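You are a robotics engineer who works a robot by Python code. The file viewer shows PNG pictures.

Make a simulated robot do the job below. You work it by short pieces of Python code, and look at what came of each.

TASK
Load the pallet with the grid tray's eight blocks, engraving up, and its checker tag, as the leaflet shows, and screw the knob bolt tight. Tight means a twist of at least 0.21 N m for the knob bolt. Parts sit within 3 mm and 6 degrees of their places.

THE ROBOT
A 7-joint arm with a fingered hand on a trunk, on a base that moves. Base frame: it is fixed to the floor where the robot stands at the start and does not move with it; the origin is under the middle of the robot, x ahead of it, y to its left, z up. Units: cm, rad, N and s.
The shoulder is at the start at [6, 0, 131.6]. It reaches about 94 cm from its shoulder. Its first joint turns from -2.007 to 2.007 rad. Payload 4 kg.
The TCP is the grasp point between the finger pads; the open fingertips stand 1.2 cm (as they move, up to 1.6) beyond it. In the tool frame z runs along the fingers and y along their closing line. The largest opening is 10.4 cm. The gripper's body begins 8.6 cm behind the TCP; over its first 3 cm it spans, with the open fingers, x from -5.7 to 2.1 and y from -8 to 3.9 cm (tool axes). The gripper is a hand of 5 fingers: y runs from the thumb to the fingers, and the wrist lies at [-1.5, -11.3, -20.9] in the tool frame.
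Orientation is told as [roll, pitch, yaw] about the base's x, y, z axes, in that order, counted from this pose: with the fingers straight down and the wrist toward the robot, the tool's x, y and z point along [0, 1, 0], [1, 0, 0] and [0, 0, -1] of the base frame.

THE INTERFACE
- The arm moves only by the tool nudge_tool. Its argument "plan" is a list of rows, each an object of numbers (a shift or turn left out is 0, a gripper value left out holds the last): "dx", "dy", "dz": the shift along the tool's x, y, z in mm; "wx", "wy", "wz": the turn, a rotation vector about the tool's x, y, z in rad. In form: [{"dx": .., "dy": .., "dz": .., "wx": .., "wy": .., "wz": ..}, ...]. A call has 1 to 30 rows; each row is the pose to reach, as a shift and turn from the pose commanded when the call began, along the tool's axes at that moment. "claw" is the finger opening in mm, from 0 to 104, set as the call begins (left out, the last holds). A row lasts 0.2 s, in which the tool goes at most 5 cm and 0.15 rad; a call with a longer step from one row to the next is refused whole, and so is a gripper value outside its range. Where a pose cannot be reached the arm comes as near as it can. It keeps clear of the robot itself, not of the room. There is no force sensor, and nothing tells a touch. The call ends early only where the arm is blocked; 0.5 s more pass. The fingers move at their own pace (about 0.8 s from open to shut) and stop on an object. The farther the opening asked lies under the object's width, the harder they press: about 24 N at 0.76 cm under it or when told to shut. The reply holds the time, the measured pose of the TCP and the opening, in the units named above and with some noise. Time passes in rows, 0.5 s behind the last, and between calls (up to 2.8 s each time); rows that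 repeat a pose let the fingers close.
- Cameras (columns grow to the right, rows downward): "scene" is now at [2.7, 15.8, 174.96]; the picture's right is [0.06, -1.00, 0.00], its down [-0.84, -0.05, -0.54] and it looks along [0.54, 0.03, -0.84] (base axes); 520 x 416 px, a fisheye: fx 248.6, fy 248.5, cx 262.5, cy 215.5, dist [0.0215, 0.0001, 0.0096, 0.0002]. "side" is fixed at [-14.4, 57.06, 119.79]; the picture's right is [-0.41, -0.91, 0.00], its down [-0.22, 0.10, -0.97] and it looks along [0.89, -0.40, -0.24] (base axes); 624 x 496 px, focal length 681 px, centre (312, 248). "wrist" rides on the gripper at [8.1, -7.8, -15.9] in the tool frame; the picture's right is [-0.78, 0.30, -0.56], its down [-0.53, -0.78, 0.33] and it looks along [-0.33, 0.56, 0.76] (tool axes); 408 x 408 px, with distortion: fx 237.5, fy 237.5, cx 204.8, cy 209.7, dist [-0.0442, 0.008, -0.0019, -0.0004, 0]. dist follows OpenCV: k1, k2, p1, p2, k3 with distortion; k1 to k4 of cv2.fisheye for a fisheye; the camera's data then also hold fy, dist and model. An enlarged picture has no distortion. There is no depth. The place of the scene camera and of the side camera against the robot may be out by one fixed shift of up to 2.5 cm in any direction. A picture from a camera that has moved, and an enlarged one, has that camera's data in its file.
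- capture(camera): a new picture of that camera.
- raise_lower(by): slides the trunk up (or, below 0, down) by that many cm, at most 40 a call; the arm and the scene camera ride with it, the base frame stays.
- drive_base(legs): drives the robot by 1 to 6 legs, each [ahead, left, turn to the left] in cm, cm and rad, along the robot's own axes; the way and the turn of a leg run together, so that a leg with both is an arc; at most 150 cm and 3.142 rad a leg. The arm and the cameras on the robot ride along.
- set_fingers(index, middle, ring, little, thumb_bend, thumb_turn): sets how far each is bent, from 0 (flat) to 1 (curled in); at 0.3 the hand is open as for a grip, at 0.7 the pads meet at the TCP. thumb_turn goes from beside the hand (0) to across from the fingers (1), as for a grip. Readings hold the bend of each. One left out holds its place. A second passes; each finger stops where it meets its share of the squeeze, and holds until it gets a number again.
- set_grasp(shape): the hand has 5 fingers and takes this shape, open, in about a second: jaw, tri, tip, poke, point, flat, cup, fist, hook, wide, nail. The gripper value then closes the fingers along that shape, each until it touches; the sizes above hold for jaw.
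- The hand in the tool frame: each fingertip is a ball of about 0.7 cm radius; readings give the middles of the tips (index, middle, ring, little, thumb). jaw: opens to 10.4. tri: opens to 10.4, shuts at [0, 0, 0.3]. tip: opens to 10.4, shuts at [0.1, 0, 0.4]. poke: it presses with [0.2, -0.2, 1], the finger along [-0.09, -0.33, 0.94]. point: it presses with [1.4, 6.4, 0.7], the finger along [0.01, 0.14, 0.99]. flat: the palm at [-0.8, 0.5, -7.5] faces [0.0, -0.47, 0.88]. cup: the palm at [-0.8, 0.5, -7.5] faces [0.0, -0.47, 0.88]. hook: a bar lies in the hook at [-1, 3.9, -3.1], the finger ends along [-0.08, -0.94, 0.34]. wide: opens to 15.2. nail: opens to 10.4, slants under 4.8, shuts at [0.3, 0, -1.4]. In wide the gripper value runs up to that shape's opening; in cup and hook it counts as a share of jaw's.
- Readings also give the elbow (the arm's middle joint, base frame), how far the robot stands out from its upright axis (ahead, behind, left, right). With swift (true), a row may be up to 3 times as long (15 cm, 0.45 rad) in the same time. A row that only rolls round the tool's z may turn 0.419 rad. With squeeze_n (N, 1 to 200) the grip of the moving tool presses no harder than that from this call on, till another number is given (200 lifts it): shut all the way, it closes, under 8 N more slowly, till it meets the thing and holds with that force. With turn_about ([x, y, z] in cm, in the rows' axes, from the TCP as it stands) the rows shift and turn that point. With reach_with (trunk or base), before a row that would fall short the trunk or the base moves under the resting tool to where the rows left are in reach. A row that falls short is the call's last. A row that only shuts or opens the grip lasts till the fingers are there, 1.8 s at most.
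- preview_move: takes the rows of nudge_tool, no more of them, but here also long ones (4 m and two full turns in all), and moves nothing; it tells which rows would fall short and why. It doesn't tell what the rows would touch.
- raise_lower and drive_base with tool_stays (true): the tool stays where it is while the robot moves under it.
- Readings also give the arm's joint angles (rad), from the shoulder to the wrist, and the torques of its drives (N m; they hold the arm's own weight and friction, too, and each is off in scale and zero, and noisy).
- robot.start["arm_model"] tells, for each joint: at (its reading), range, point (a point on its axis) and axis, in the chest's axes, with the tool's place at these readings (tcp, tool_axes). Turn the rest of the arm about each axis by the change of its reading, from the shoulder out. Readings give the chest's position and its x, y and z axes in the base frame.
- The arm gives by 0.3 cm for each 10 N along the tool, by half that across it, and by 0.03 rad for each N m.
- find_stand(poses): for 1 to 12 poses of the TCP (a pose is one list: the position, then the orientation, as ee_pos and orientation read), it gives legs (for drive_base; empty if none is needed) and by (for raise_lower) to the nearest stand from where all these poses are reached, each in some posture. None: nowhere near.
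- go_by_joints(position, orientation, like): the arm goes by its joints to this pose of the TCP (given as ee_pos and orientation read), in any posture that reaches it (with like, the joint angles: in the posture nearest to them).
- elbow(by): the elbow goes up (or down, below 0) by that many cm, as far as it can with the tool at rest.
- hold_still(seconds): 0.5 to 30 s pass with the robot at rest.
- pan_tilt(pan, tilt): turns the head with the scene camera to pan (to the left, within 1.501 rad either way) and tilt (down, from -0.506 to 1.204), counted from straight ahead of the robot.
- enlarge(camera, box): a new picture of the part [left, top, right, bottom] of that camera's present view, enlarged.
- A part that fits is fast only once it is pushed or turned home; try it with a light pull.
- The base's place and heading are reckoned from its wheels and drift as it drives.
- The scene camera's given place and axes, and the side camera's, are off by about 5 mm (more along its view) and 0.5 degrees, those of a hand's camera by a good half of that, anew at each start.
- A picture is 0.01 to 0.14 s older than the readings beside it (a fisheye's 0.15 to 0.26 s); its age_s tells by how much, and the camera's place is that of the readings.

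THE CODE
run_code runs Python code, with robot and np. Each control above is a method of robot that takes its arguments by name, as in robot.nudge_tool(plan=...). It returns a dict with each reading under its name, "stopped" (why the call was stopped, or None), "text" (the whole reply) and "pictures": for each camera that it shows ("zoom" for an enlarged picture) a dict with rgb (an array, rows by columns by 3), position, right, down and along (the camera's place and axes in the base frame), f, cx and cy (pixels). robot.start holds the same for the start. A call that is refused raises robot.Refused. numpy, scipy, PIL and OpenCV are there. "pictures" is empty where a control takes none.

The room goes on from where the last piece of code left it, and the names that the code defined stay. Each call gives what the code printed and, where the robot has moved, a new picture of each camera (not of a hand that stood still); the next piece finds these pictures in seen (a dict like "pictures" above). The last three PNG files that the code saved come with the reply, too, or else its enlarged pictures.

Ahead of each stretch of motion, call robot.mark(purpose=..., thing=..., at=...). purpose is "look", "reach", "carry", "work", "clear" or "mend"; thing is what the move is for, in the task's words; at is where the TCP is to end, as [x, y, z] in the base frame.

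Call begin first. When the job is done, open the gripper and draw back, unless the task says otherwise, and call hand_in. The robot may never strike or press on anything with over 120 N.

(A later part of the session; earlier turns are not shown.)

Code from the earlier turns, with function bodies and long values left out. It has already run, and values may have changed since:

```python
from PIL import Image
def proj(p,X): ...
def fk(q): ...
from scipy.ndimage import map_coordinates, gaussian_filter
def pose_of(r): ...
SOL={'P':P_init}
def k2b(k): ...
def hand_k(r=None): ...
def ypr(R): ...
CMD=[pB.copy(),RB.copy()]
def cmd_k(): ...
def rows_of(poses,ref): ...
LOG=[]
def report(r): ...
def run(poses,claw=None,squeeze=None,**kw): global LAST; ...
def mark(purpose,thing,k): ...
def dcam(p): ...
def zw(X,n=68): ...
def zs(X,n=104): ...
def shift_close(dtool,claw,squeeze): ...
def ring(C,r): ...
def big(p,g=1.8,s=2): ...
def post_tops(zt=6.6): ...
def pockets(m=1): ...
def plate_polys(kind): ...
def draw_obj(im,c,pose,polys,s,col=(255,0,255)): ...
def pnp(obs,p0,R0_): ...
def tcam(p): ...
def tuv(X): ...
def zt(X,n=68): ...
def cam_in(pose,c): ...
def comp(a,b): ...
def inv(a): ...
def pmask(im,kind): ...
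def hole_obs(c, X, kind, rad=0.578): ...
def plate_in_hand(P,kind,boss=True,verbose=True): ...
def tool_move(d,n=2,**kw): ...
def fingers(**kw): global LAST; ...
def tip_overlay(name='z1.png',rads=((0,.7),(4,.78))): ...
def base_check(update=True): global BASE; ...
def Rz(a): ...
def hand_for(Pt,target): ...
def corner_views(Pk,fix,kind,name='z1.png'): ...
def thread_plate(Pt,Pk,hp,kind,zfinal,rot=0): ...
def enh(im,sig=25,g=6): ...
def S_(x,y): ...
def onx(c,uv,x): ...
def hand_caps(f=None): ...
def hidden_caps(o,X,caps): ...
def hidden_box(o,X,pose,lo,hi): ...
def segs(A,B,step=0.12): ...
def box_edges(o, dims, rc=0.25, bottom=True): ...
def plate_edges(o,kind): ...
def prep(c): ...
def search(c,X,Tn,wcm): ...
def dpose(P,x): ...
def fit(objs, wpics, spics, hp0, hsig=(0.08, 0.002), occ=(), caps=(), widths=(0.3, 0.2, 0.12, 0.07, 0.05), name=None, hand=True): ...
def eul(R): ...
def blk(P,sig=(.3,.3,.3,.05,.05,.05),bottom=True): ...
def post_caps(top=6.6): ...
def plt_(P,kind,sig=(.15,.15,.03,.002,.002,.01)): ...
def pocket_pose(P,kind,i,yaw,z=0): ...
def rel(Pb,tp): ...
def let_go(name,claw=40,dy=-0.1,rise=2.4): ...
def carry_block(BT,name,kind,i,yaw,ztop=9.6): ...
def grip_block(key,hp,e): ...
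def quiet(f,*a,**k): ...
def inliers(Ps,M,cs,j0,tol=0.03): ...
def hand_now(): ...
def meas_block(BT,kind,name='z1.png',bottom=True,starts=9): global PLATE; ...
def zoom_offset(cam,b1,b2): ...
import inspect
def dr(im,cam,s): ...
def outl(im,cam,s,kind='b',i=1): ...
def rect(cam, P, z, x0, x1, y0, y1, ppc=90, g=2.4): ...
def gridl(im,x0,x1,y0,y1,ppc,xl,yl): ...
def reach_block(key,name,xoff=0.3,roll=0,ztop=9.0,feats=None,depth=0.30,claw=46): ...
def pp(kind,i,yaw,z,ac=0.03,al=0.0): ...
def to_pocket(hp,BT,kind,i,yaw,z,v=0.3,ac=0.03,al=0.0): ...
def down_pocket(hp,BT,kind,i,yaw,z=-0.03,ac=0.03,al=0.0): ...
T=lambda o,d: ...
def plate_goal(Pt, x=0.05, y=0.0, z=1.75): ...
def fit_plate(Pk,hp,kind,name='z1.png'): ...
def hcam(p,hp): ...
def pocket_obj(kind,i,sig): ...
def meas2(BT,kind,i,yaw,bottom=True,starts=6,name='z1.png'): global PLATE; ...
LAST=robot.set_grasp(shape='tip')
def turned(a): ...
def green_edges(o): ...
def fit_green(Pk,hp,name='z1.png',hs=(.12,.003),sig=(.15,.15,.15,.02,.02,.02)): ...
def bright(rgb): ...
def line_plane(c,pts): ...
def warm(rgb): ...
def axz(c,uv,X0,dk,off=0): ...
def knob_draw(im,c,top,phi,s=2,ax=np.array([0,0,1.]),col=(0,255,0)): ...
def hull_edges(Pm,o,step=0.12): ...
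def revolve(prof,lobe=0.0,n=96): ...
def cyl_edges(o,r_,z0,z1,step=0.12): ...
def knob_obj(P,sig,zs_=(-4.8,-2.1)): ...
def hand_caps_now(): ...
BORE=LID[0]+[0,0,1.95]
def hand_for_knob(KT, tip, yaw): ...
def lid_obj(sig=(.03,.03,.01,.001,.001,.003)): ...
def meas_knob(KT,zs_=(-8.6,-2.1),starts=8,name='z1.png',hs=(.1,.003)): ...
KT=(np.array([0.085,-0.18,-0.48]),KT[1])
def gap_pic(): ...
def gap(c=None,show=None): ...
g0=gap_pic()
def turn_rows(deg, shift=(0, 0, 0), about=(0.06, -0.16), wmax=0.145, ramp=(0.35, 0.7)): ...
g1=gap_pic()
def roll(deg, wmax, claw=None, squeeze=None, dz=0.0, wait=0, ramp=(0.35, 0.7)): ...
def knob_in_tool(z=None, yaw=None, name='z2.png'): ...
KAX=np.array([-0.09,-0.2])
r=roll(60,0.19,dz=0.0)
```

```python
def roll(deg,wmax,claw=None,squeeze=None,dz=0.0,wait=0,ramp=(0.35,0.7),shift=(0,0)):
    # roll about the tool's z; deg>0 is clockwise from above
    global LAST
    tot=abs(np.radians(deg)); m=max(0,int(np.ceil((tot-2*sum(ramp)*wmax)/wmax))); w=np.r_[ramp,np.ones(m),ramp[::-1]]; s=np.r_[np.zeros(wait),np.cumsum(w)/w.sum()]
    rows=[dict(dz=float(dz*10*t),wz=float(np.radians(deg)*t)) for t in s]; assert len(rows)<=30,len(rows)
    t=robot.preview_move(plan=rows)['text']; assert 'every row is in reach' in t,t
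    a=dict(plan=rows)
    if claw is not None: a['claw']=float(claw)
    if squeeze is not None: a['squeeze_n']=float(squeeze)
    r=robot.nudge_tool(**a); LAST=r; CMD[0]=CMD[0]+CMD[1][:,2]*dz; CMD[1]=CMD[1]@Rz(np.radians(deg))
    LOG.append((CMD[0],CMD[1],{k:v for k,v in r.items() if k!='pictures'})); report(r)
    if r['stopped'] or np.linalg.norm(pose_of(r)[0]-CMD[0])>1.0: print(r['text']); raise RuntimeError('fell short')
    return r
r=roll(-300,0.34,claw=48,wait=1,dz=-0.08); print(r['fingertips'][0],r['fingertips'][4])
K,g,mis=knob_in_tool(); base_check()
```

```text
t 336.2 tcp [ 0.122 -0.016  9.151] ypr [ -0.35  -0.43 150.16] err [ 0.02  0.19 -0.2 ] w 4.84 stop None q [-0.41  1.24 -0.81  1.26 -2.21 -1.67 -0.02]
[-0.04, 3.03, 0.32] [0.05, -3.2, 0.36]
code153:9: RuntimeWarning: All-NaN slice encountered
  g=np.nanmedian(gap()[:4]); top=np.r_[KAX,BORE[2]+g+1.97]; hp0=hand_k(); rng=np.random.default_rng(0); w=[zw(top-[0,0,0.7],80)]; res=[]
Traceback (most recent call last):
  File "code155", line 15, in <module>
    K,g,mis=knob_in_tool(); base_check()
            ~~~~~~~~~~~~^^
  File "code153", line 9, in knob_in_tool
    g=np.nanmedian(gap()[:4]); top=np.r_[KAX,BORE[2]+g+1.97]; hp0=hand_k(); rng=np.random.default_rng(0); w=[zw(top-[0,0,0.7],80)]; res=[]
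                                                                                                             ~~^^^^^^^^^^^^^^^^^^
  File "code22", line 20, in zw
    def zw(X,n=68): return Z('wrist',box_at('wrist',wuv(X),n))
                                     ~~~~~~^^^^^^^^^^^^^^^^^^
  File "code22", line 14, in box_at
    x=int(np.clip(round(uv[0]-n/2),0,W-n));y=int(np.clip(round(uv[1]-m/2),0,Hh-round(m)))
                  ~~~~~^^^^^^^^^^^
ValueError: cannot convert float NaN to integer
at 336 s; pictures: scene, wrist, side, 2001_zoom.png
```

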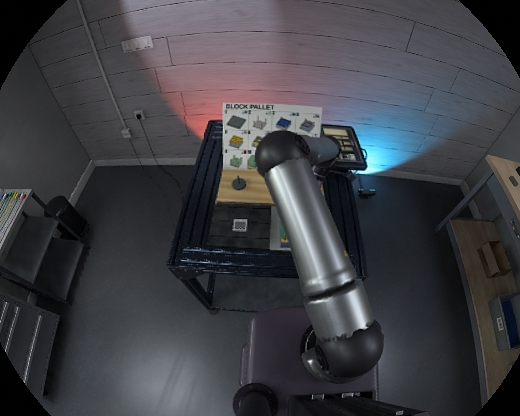

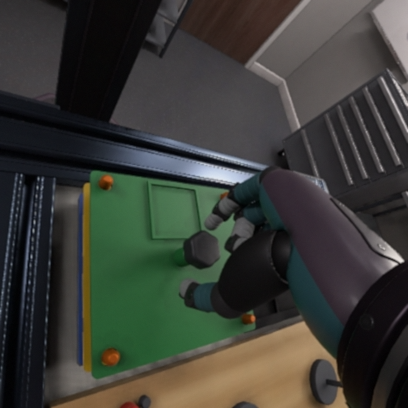

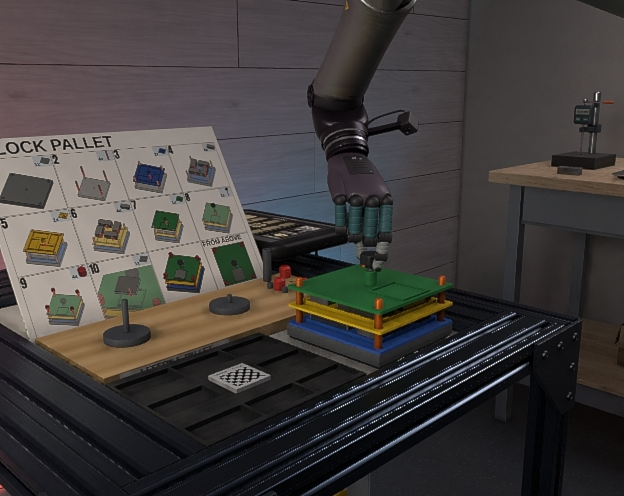

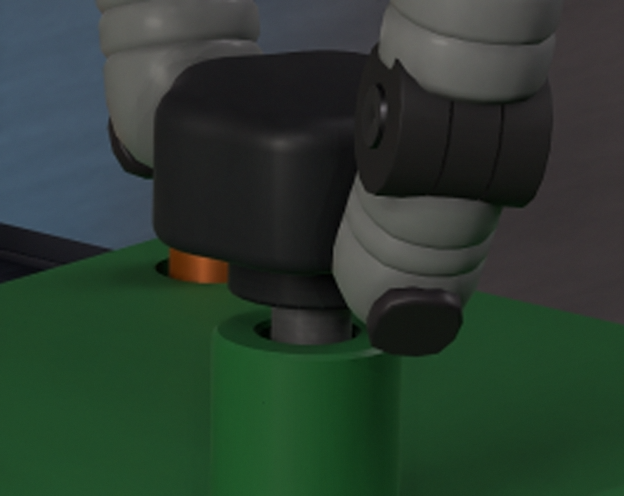

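```python
def gap(c=None):
    c=c or gap_pic(); hd=(c['position']-BORE)*[1,1,0]; hd/=np.linalg.norm(hd); e=np.cross([0,0,1.],hd); out=[]
    f=gaussian_filter(c['rgb'].astype(float),(0.8,0.8,0)); gr=f[...,1]-f[...,0]
    for a in (-0.9,-0.8,0.8,0.9):
        zz=np.arange(-0.15,1.0,0.004); P=BORE+0.795*(np.cos(a)*hd+np.sin(a)*e)+np.outer(zz,[0,0,1.]); q=proj(c,P)
        v=map_coordinates(gr,[q[:,1]-.5,q[:,0]-.5],order=1); m=map_coordinates(f.max(-1),[q[:,1]-.5,q[:,0]-.5],order=1)
        k=np.flatnonzero(v<0.5*np.median(v[:20])); runs=[r_ for r_ in np.split(k,np.flatnonzero(np.diff(k)>1)+1) if len(r_)>40]
        out.append(zz[runs[0][0]] if runs and np.median(m[runs[0][:40]])<38 and runs[0][0]>0 else np.nan)
    return np.round(out,3)
print(gap(g0),gap(g1),gap())
K,g,mis=knob_in_tool(); base_check()
```

```text
[  nan   nan 0.782 0.786] [  nan   nan 0.502 0.502] [0.474 0.474 0.106 0.03 ]
gap 0.290 knob in tool [ 0.154  0.193 -0.636] flats off 0.9 deg score 68 hand yaw 150.2
base [-0.132 -0.152] 0.71 match [0.91, 0.88, 0.99] res 0.5
at 336 s; pictures: z2.png
```

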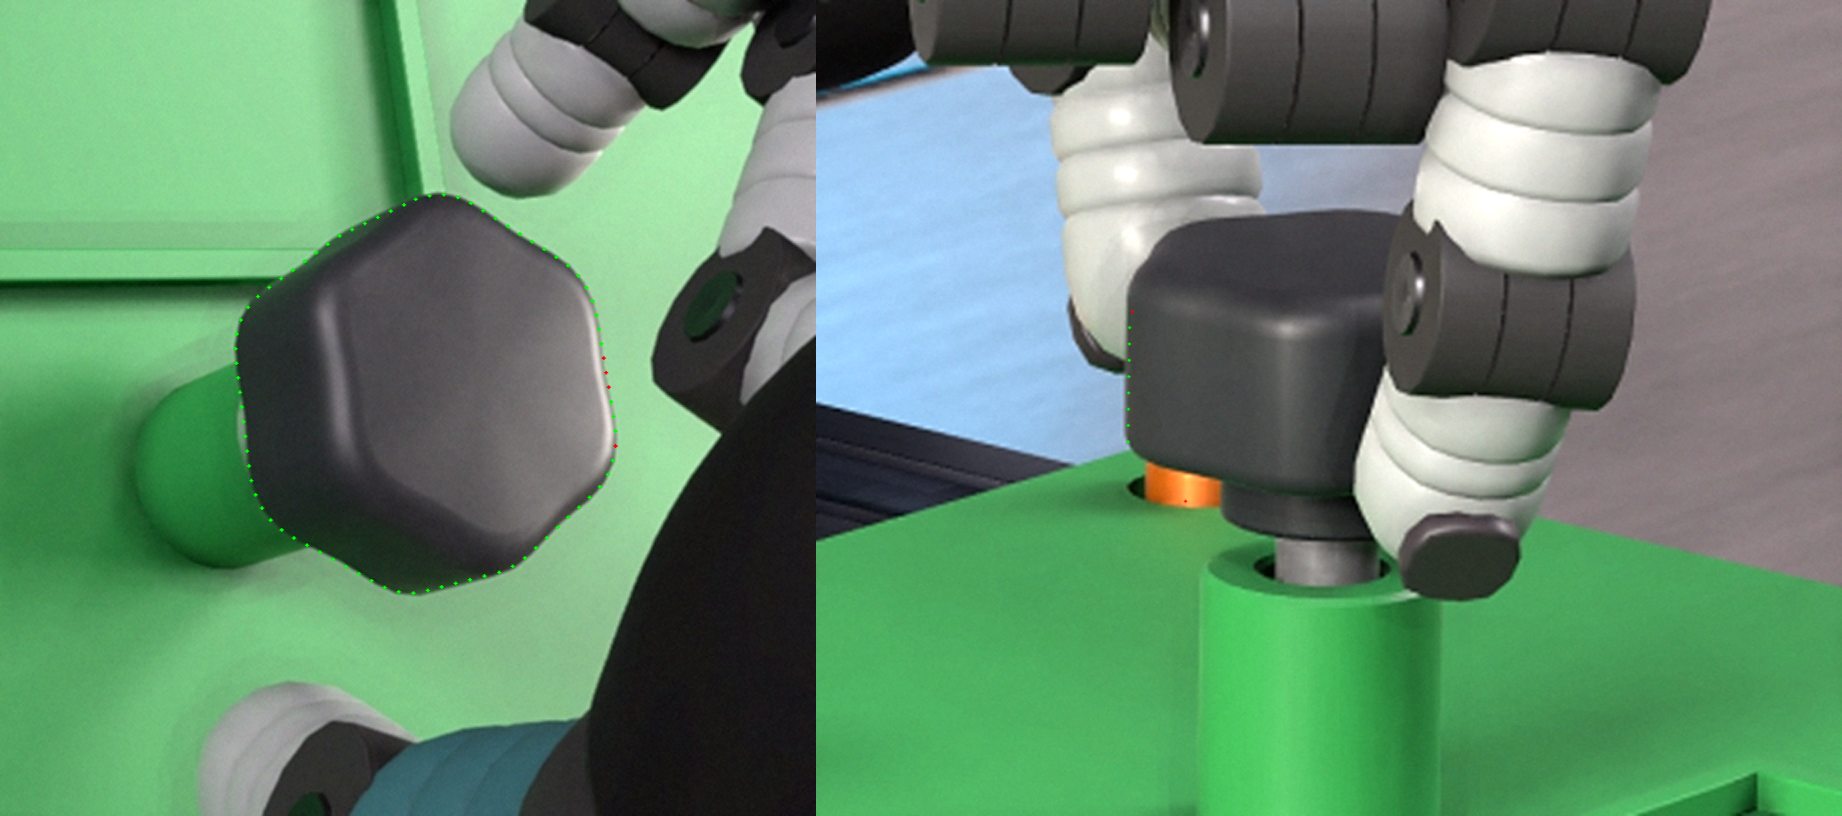

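```python
def knob_in_tool(g,name='z2.png'):
    top=np.r_[KAX,BORE[2]+g+1.97]; hp0=hand_k(); rng=np.random.default_rng(0); w=[zw(top-[0,0,0.7],80)]; res=[]
    y0=np.arctan2(hp0[1][1,1],hp0[1][0,1])+np.pi/6
    for k in range(5):
        h0=hp0 if k==0 else dpose(hp0,np.r_[rng.normal(0,.1,2),0,0,0,0])
        Ps,hp1,M,cs=quiet(fit,[knob_obj((top,Rz(y0)),(.003,.003,.003,1e-4,1e-4,.15),None)],w,[],h0,hsig=(.1,.001),widths=(.3,.2,.12,.07,.05))
        res.append((inliers(Ps,M,cs,0),Ps[0],hp1))
    res.sort(key=lambda t:-t[0]); _,P,hp1=res[0]
    Ps,hp1,M,cs=quiet(fit,[knob_obj(P,(.003,.003,.003,1e-4,1e-4,.05),None)],w,[zs(top-[0,0,1],56)],hp1,hsig=(.05,.001),widths=(.07,.05),name=name)
    K=comp(inv(hp1),Ps[0]); mis=(np.degrees(np.arctan2(Ps[0][1][1,0],Ps[0][1][0,0])-np.arctan2(hp1[1][1,1],hp1[1][0,1])))%60-30
    print('knob in tool',K[0],'flats off %.1f deg'%mis,'score',int(res[0][0]),'hand yaw',ypr(hp1[1])[2].round(1)); return K,mis
GAP=0.485
K,mis=knob_in_tool(GAP)
d=K[0]-[0.02,-0.08,-0.48]; print('shift',d); assert np.abs(d).max()<0.5
r=shift_close(d,0,16); assert 2.0<r['width']<3.0
K,mis=knob_in_tool(GAP)
r=roll(300,0.19,dz=0.1); print(r['fingertips'][0],r['fingertips'][4],r['joint torques']); print(gap()); base_check()
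GAP-=0.104
K,mis=knob_in_tool(GAP)
```

```text
knob in tool [ 0.178  0.17  -0.683] flats off 0.6 deg score 67 hand yaw 150.2
shift [ 0.158  0.25  -0.203]
t 337.2 tcp [-0.147 -0.107  9.491] ypr [ -0.41  -0.37 150.05] err [ 0.04  0.11 -0.06] w 3.18 stop None q [-0.42  1.23 -0.82  1.28 -2.21 -1.67 -0.02]
[[0.06, 2.13, 0.42], [-0.78, -0.36, -4.66], [-2.51, -0.69, -5.56], [-3.61, -0.79, -6.25], [0.08, -2.21, 0.28]]
Traceback (most recent call last):
  File "code157", line 15, in <module>
    r=shift_close(d,0,16); assert 2.0<r['width']<3.0
                                  ^^^^^^^^^^^^^^^^^^
AssertionError
at 337 s; pictures: scene, wrist, side, z2.png
```

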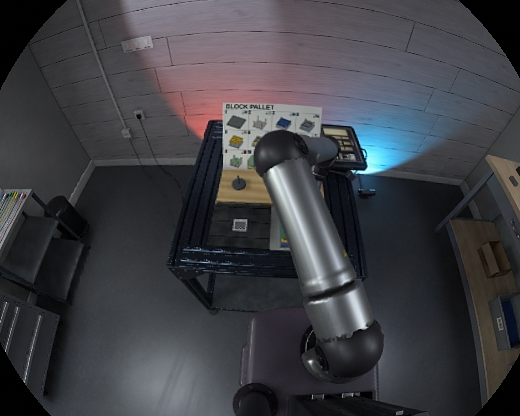

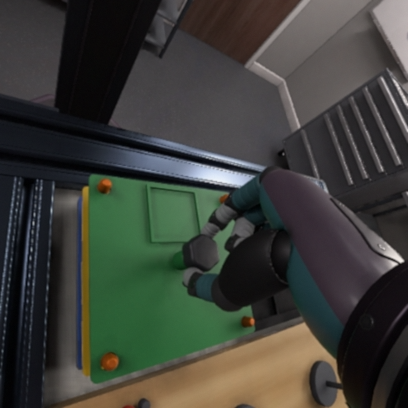

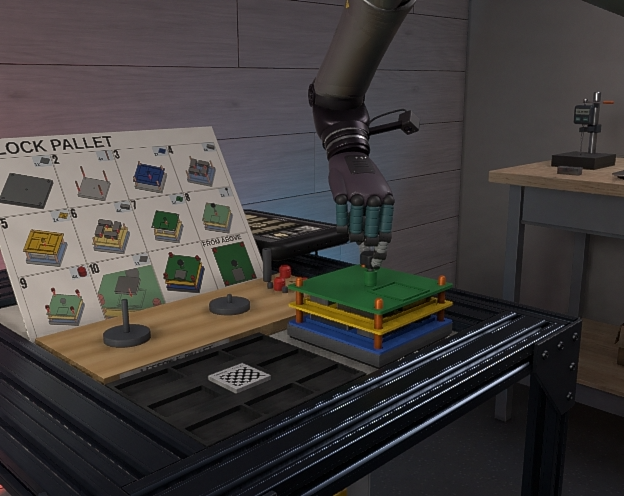

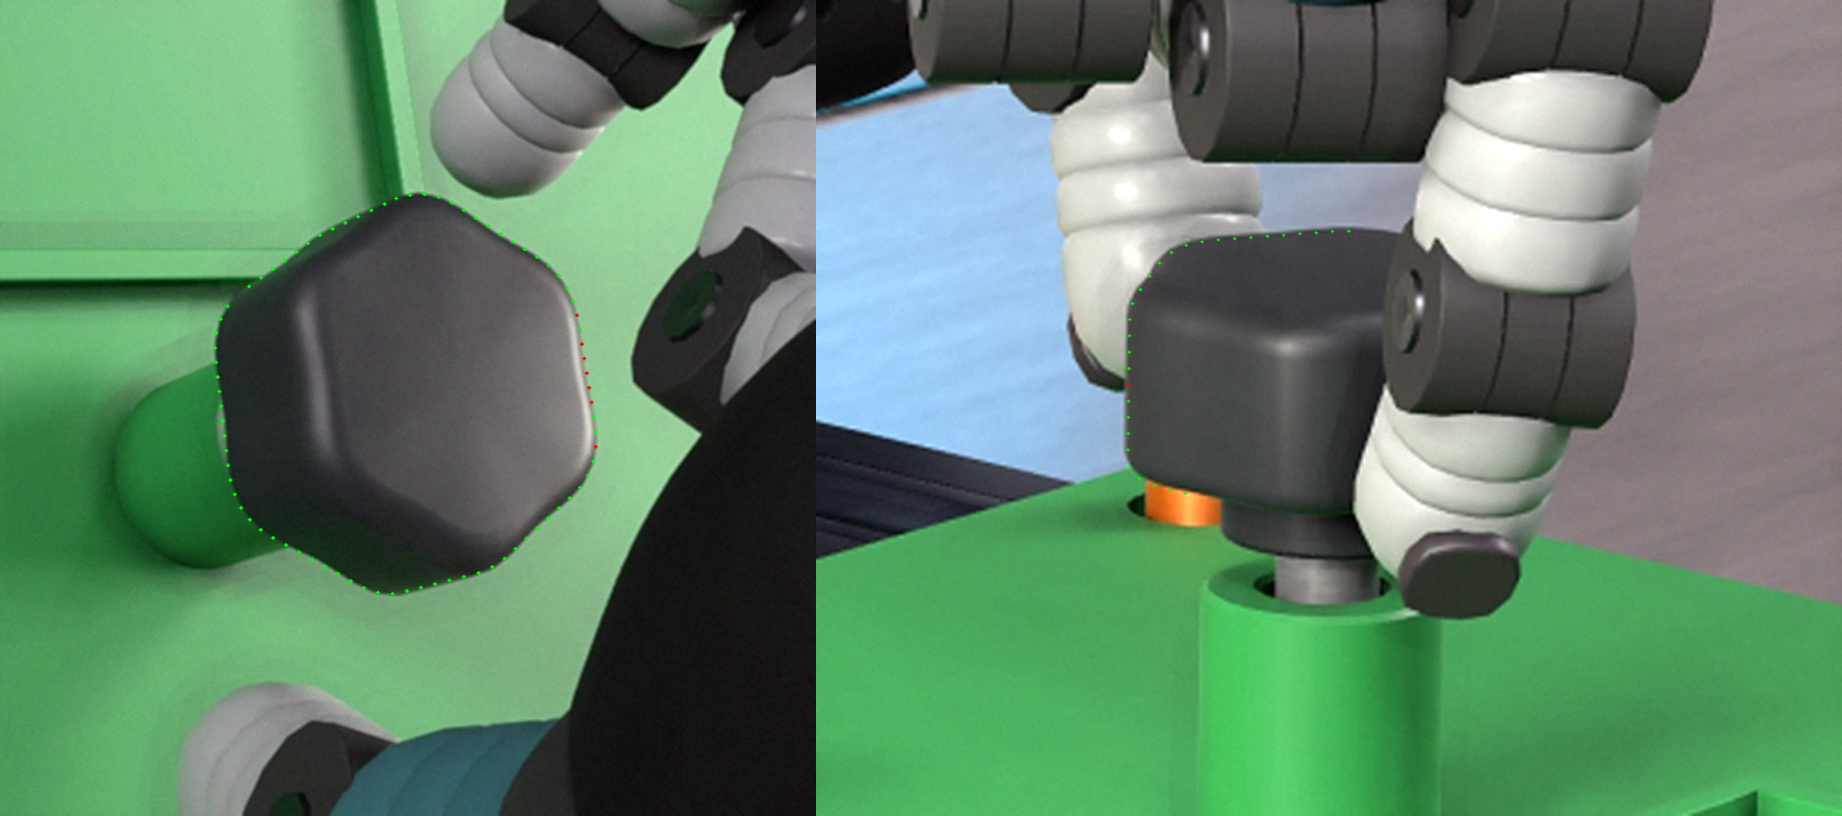

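```python
K,mis=knob_in_tool(GAP,'z1.png'); assert np.abs(K[0][:2]).max()<0.25
r=roll(300,0.19,dz=0.1); print(r['fingertips'][0],r['fingertips'][4],r['joint torques']); print(gap()); base_check()
GAP-=0.104
K,mis=knob_in_tool(GAP)
```

```text
knob in tool [ 0.039 -0.041 -0.424] flats off 0.6 deg score 52 hand yaw 150.0
t 343.9 tcp [-0.161 -0.144  9.481] ypr [  -0.49   -0.01 -150.18] err [0.03 0.07 0.03] w 2.39 stop None q [-0.56  1.15 -0.66  1.32  0.33  1.43  2.52]
[0.1, 1.78, 0.38] [0.15, -2.0, 0.3] [-0.25, -19.92, -5.47, -3.43, -0.39, 0.82, 0.09]
[0.354   nan 0.366 0.374]
base [-0.132 -0.152] 0.71 match [0.92, 0.87, 0.99] res 0.49
knob in tool [ 0.099  0.016 -0.358] flats off 0.7 deg score 45 hand yaw -150.2
at 344 s; pictures: scene, wrist, side, z1.png, z2.png
```

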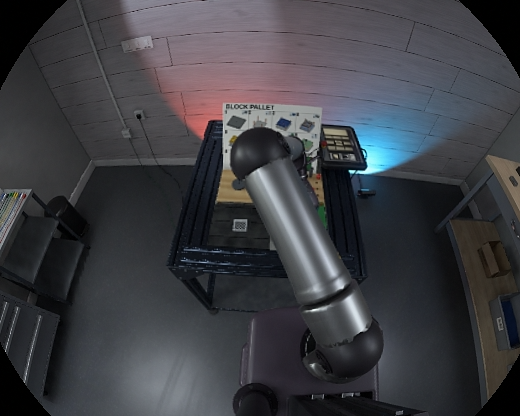

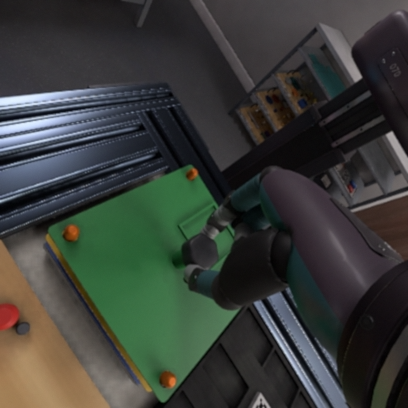

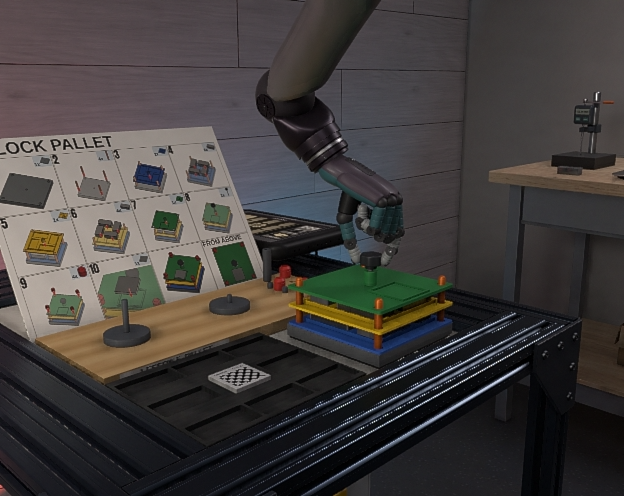

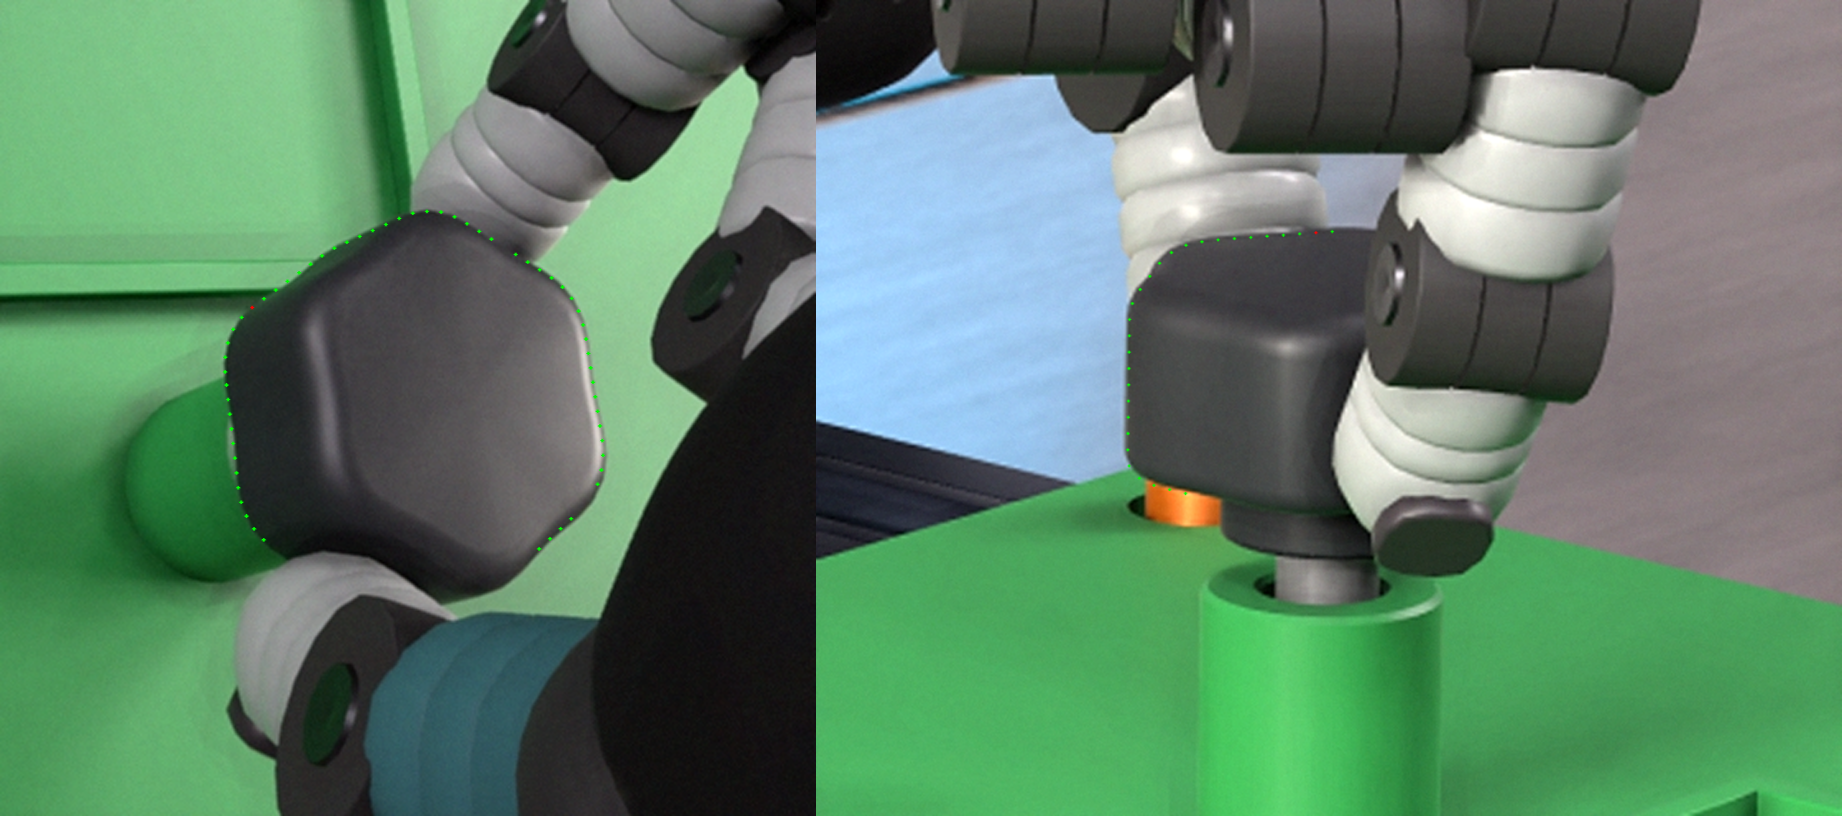

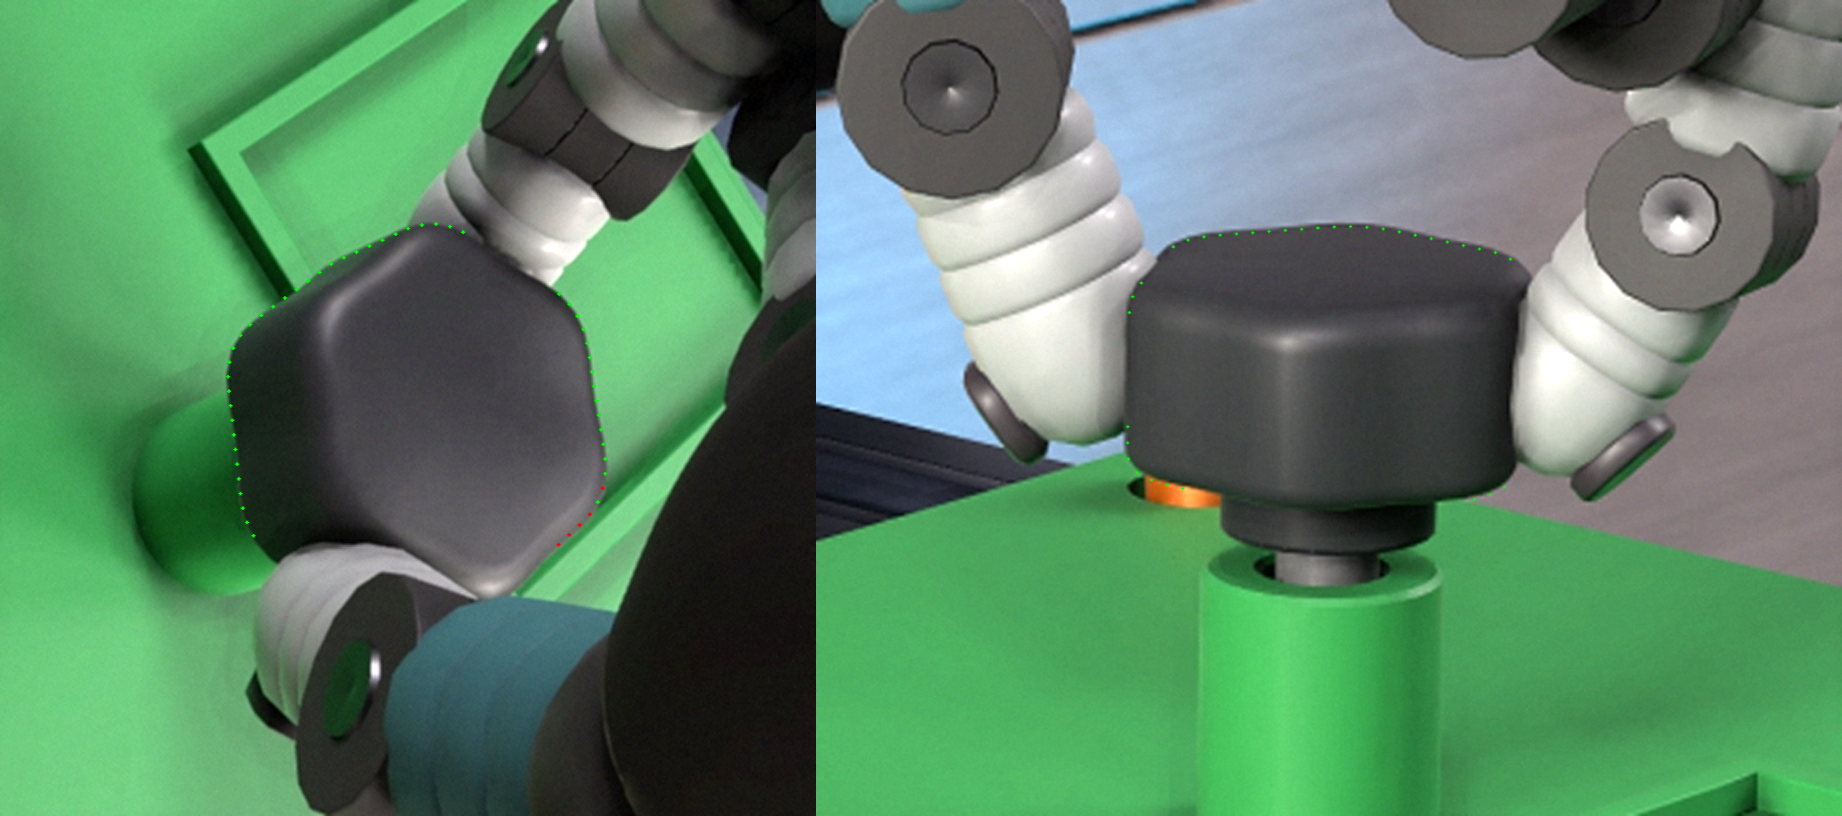

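```python
def cycle(back=300,fwd=300,squeeze=16):
    global GAP
    roll(-back,0.34,claw=46,wait=1)
    K,mis=knob_in_tool(GAP,'z1.png'); d=K[0]-[0.02,-0.05,-0.48]; assert np.abs(d).max()<0.5 and abs(mis)<8
    d=np.where(abs(d)>0.06,d,0); r=shift_close(d,0,squeeze); assert 2.0<r['width']<3.4
    r=roll(fwd,0.19,dz=0.125*fwd/360); g=gap(); print(r['fingertips'][0],r['fingertips'][4],r['joint torques'],'gap',g); base_check()
    GAP-=0.125*fwd/360
    K,mis=knob_in_tool(GAP); assert abs(mis)<5 and abs(np.nanmedian(g)-GAP)<0.04
    return r
GAP=0.37
cycle(); cycle()
```

```text
t 349.1 tcp [-0.25  -0.154  9.391] ypr [ -0.29  -0.32 150.11] err [-0.06  0.06 -0.06] w 4.63 stop None q [-0.42  1.24 -0.83  1.28 -2.2  -1.67 -0.03]
knob in tool [-0.019 -0.104 -0.39 ] flats off 1.0 deg score 69 hand yaw 150.1
t 351.4 tcp [-0.257 -0.172  9.341] ypr [ -0.18  -0.32 149.99] err [-0.07  0.04 -0.02] w 2.46 stop None q [-0.42  1.24 -0.83  1.29 -2.2  -1.67 -0.03]
[[-0.01, 1.6, 0.28], [-0.87, -0.26, -5.63], [-2.49, -0.67, -6.45], [-3.52, -0.69, -6.9], [0.05, -2.14, 0.31]]
t 357.9 tcp [-0.152 -0.148  9.141] ypr [  -0.37   -0.01 -150.07] err [ 0.04  0.07 -0.12] w 2.12 stop None q [-0.56  1.16 -0.66  1.32  0.33  1.43  2.52]
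[-0.01, 1.6, 0.28] [0.15, -1.79, 0.29] [-1.1, -18.31, -3.0, -2.09, 0.19, 1.65, -0.07] gap [  nan 0.126 0.154 0.246]
base [-0.134 -0.15 ] 0.71 match [0.92, 0.87, 0.99] res 0.51
knob in tool [ 0.033 -0.043 -0.395] flats off -0.5 deg score 41 hand yaw -150.1
Traceback (most recent call last):
  File "code159", line 11, in <module>
    cycle(); cycle()
    ~~~~~^^
  File "code159", line 8, in cycle
    K,mis=knob_in_tool(GAP); assert abs(mis)<5 and abs(np.nanmedian(g)-GAP)<0.04
                                    ^^^^^^^^^^^^^^^^^^^^^^^^^^^^^^^^^^^^^^^^^^^^
AssertionError
at 358 s; pictures: scene, wrist, side, z1.png, z2.png
```

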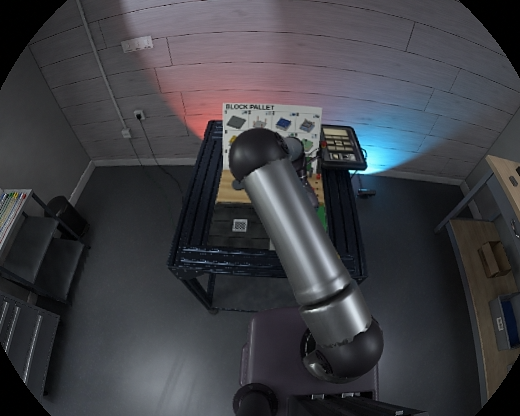

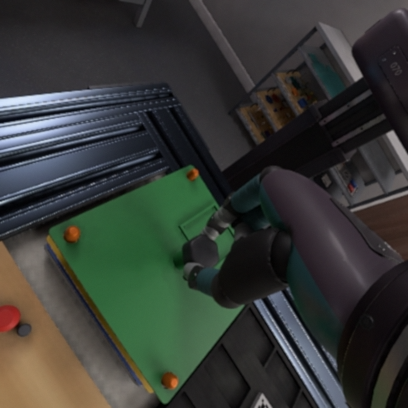

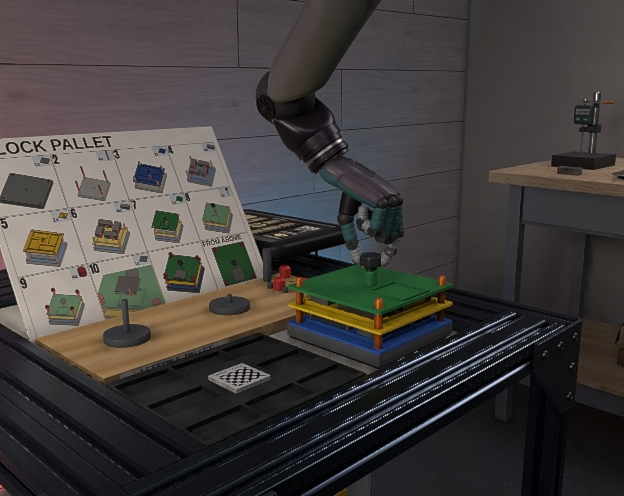

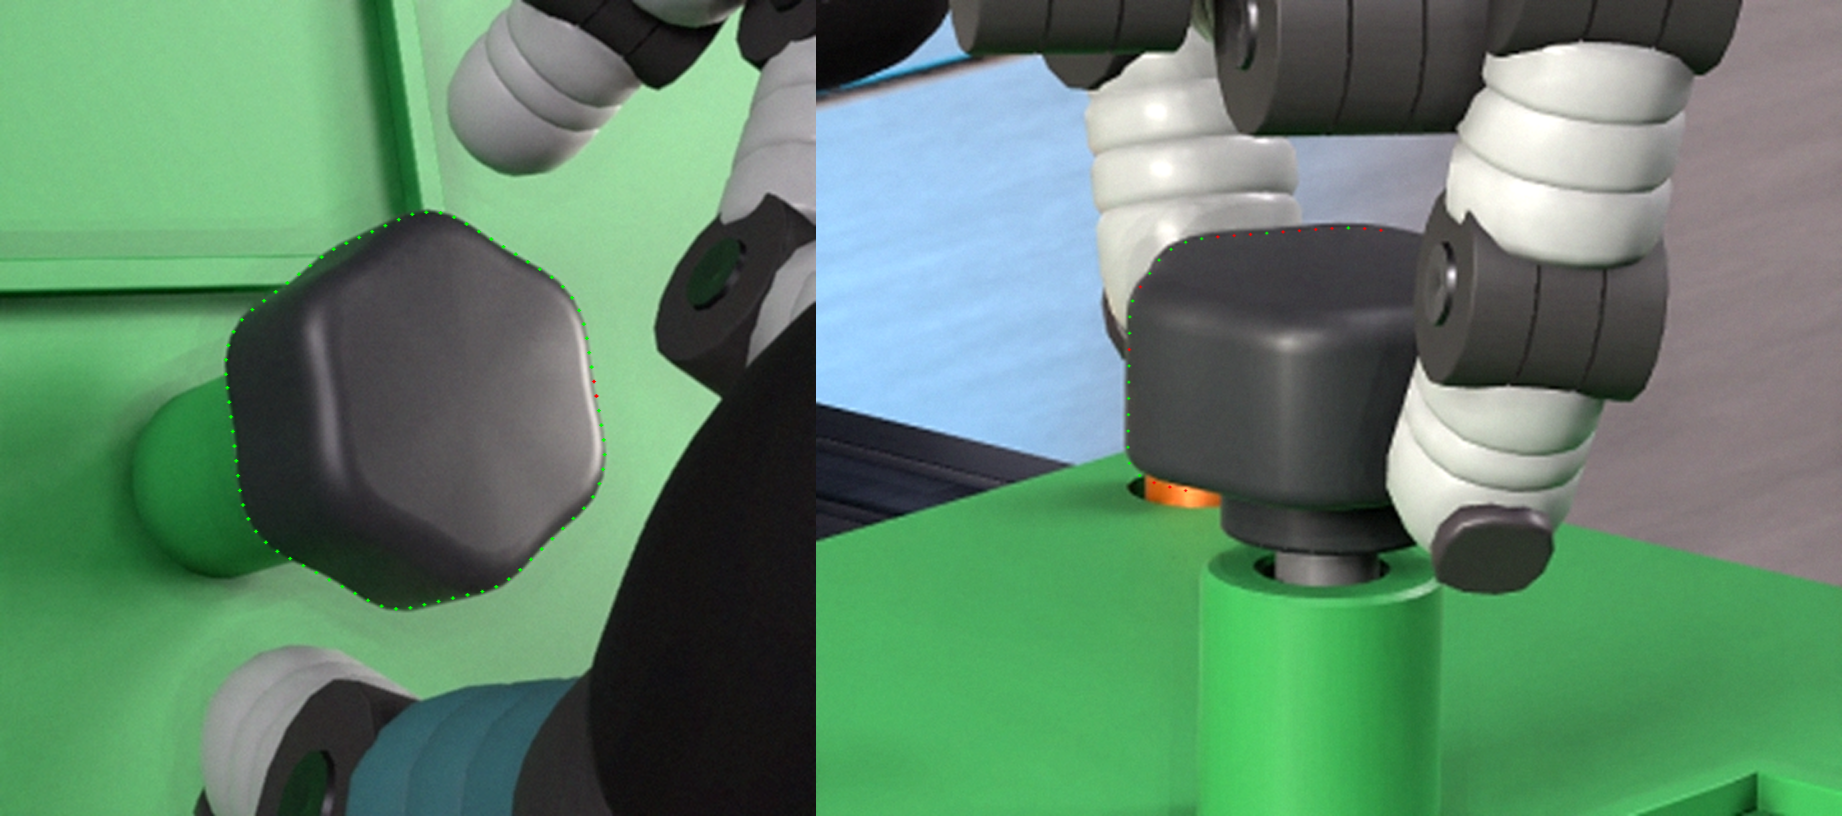

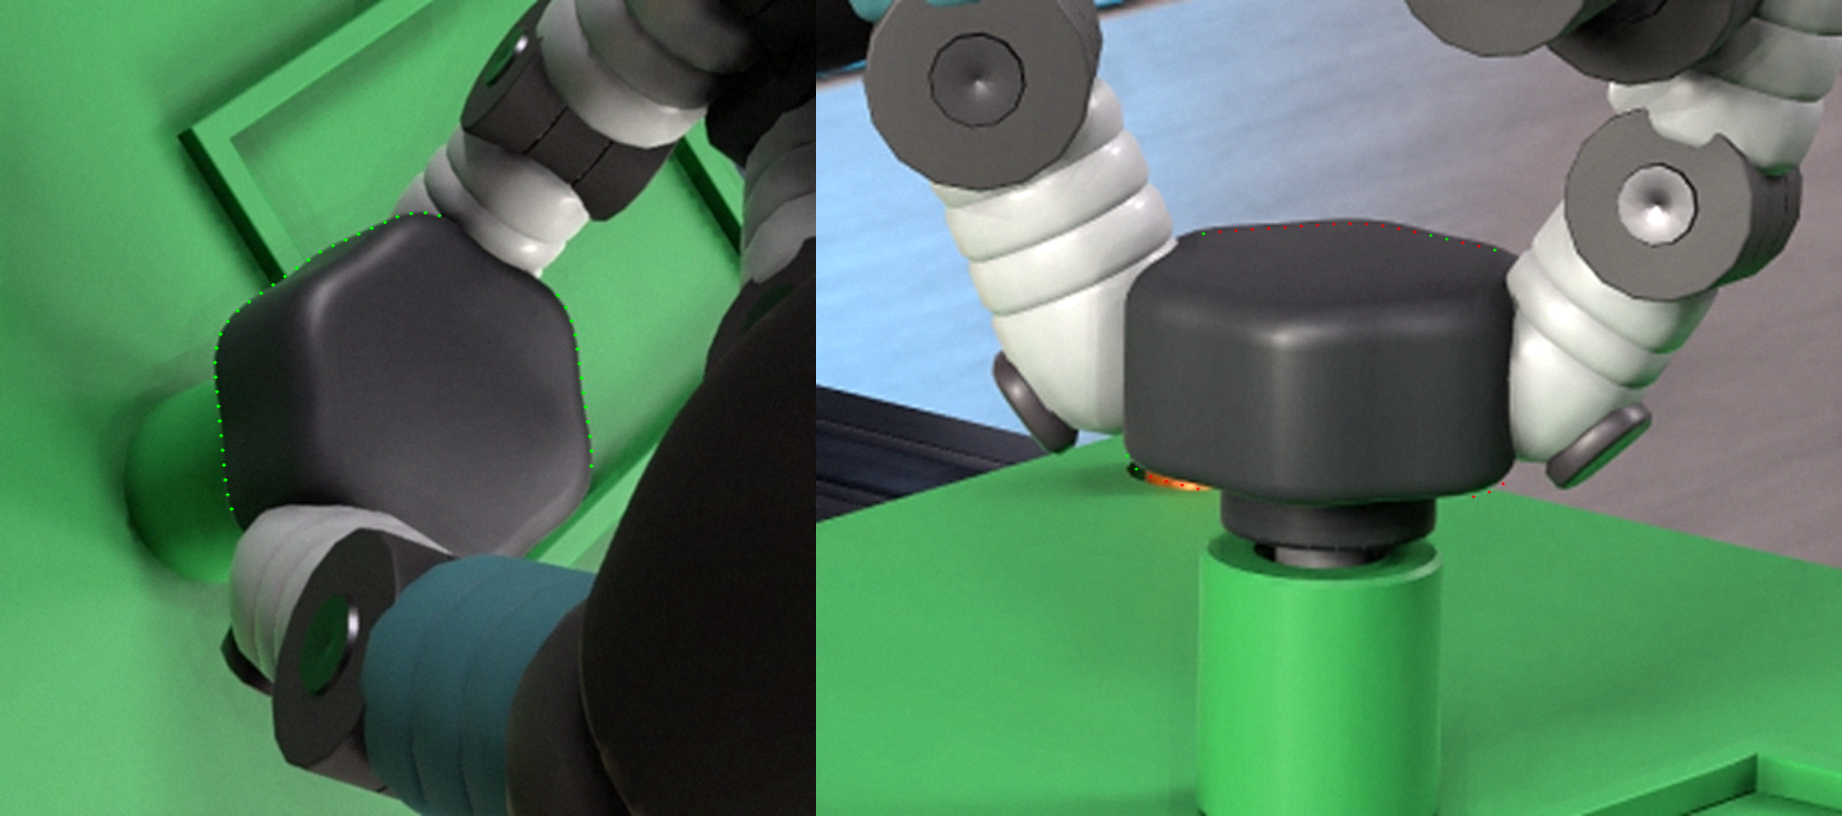

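```python
def gap_profile(c=None):
    c=c or dcam(zs(BORE+[0,0,0.3],30)); hd=(c['position']-BORE)*[1,1,0]; hd/=np.linalg.norm(hd); e=np.cross([0,0,1.],hd)
    zz=np.arange(-0.3,0.6,0.004); out=[]
    for a in np.linspace(-0.15,0.15,7):
        q=proj(c,np.r_[KAX,BORE[2]]+0.79*hd+a*e+np.outer(zz,[0,0,1.]))
        out.append(np.stack([map_coordinates(c['rgb'][...,k].astype(float),[q[:,1]-.5,q[:,0]-.5],order=1) for k in range(3)],1))
    return zz,np.mean(out,0),c
zA,vA,cA=gap_profile()
def cycle(back=300,fwd=300,squeeze=16):
    global GAP
    roll(-back,0.34,claw=46,wait=1)
    K,mis=knob_in_tool(GAP,'z1.png'); d=K[0]-[0.02,-0.05,-0.48]; assert np.abs(d).max()<0.5 and abs(mis)<8
    d=np.where(abs(d)>0.06,d,0); r=shift_close(d,0,squeeze); assert 2.0<r['width']<3.4
    r=roll(fwd,0.19,dz=0.125*fwd/360); print(r['fingertips'][0],r['fingertips'][4],r['joint torques']); base_check()
    GAP-=0.125*fwd/360
    K,mis=knob_in_tool(GAP)
    return r
GAP=0.28
cycle()
zB,vB,cB=gap_profile()
Image.fromarray(np.hstack([big(cA,3,1),big(cB,3,1)])).save('z1.png')
for z,a,b in zip(zA[::5],vA[::5],vB[::5]):
    if -0.15<z<0.4: print(round(z,2),a.round(0),b.round(0))
```

```text
t 363.0 tcp [-0.234 -0.138  9.131] ypr [ -0.29  -0.43 150.16] err [-0.04  0.07 -0.13] w 4.69 stop None q [-0.42  1.24 -0.82  1.28 -2.21 -1.67 -0.03]
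knob in tool [-0.03  -0.138 -0.488] flats off -1.2 deg score 68 hand yaw 150.2
t 365.1 tcp [-0.097 -0.115  9.011] ypr [ -0.29  -0.37 149.93] err [ 0.02  0.14 -0.25] w 2.43 stop None q [-0.42  1.24 -0.82  1.28 -2.2  -1.67 -0.03]
[[0.07, 1.78, 0.36], [-0.8, -0.28, -5.53], [-2.5, -0.65, -6.3], [-3.67, -0.73, -6.82], [-0.01, -1.97, 0.28]]
t 371.6 tcp [-0.148 -0.192  9.011] ypr [  -0.31   -0.13 -149.95] err [-0.03  0.06 -0.14] w 2.32 stop None q [-0.56  1.16 -0.67  1.31  0.34  1.43  2.51]
[0.07, 1.78, 0.36] [0.12, -2.0, 0.27] [0.38, -17.63, -4.22, -1.74, -0.44, 1.04, 0.09]
base [-0.133 -0.151] 0.71 match [0.91, 0.87, 0.99] res 0.5
knob in tool [ 0.052  0.009 -0.452] flats off 1.4 deg score 46 hand yaw -150.0
-0.14 [32. 81. 41.] [32. 81. 41.]
-0.12 [32. 81. 41.] [32. 81. 41.]
-0.1 [32. 81. 41.] [32. 81. 40.]
-0.08 [32. 81. 41.] [32. 81. 40.]
-0.06 [32. 81. 41.] [32. 81. 40.]
-0.04 [32. 81. 41.] [32. 81. 40.]
-0.02 [33. 81. 42.] [32. 81. 41.]
0.0 [38. 83. 46.] [37. 82. 46.]
0.02 [38. 84. 47.] [38. 82. 46.]
0.04 [40. 85. 49.] [41. 83. 48.]
0.06 [26. 64. 33.] [20. 53. 26.]
0.08 [18. 51. 25.] [ 9. 35. 15.]
0.1 [19. 50. 25.] [10. 33. 15.]
0.12 [16. 45. 21.] [ 5. 24.  9.]
0.14 [21. 42. 25.] [ 9. 21. 11.]
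0.16 [42. 47. 42.] [20. 22. 20.]
0.18 [45. 45. 44.] [12. 12. 12.]
0.2 [44. 43. 42.] [13. 14. 14.]
0.22 [40. 39. 38.] [22. 23. 22.]
0.24 [35. 34. 33.] [25. 27. 26.]
0.26 [29. 29. 27.] [25. 26. 26.]
0.28 [19. 19. 19.] [26. 27. 26.]
0.3 [14. 15. 15.] [26. 27. 26.]
0.32 [22. 24. 23.] [24. 25. 24.]
0.34 [27. 28. 27.] [24. 25. 25.]
0.36 [26. 28. 26.] [23. 24. 24.]
0.38 [26. 27. 26.] [21. 21. 21.]
at 372 s; pictures: scene, wrist, side, z2.png, z1.png
```

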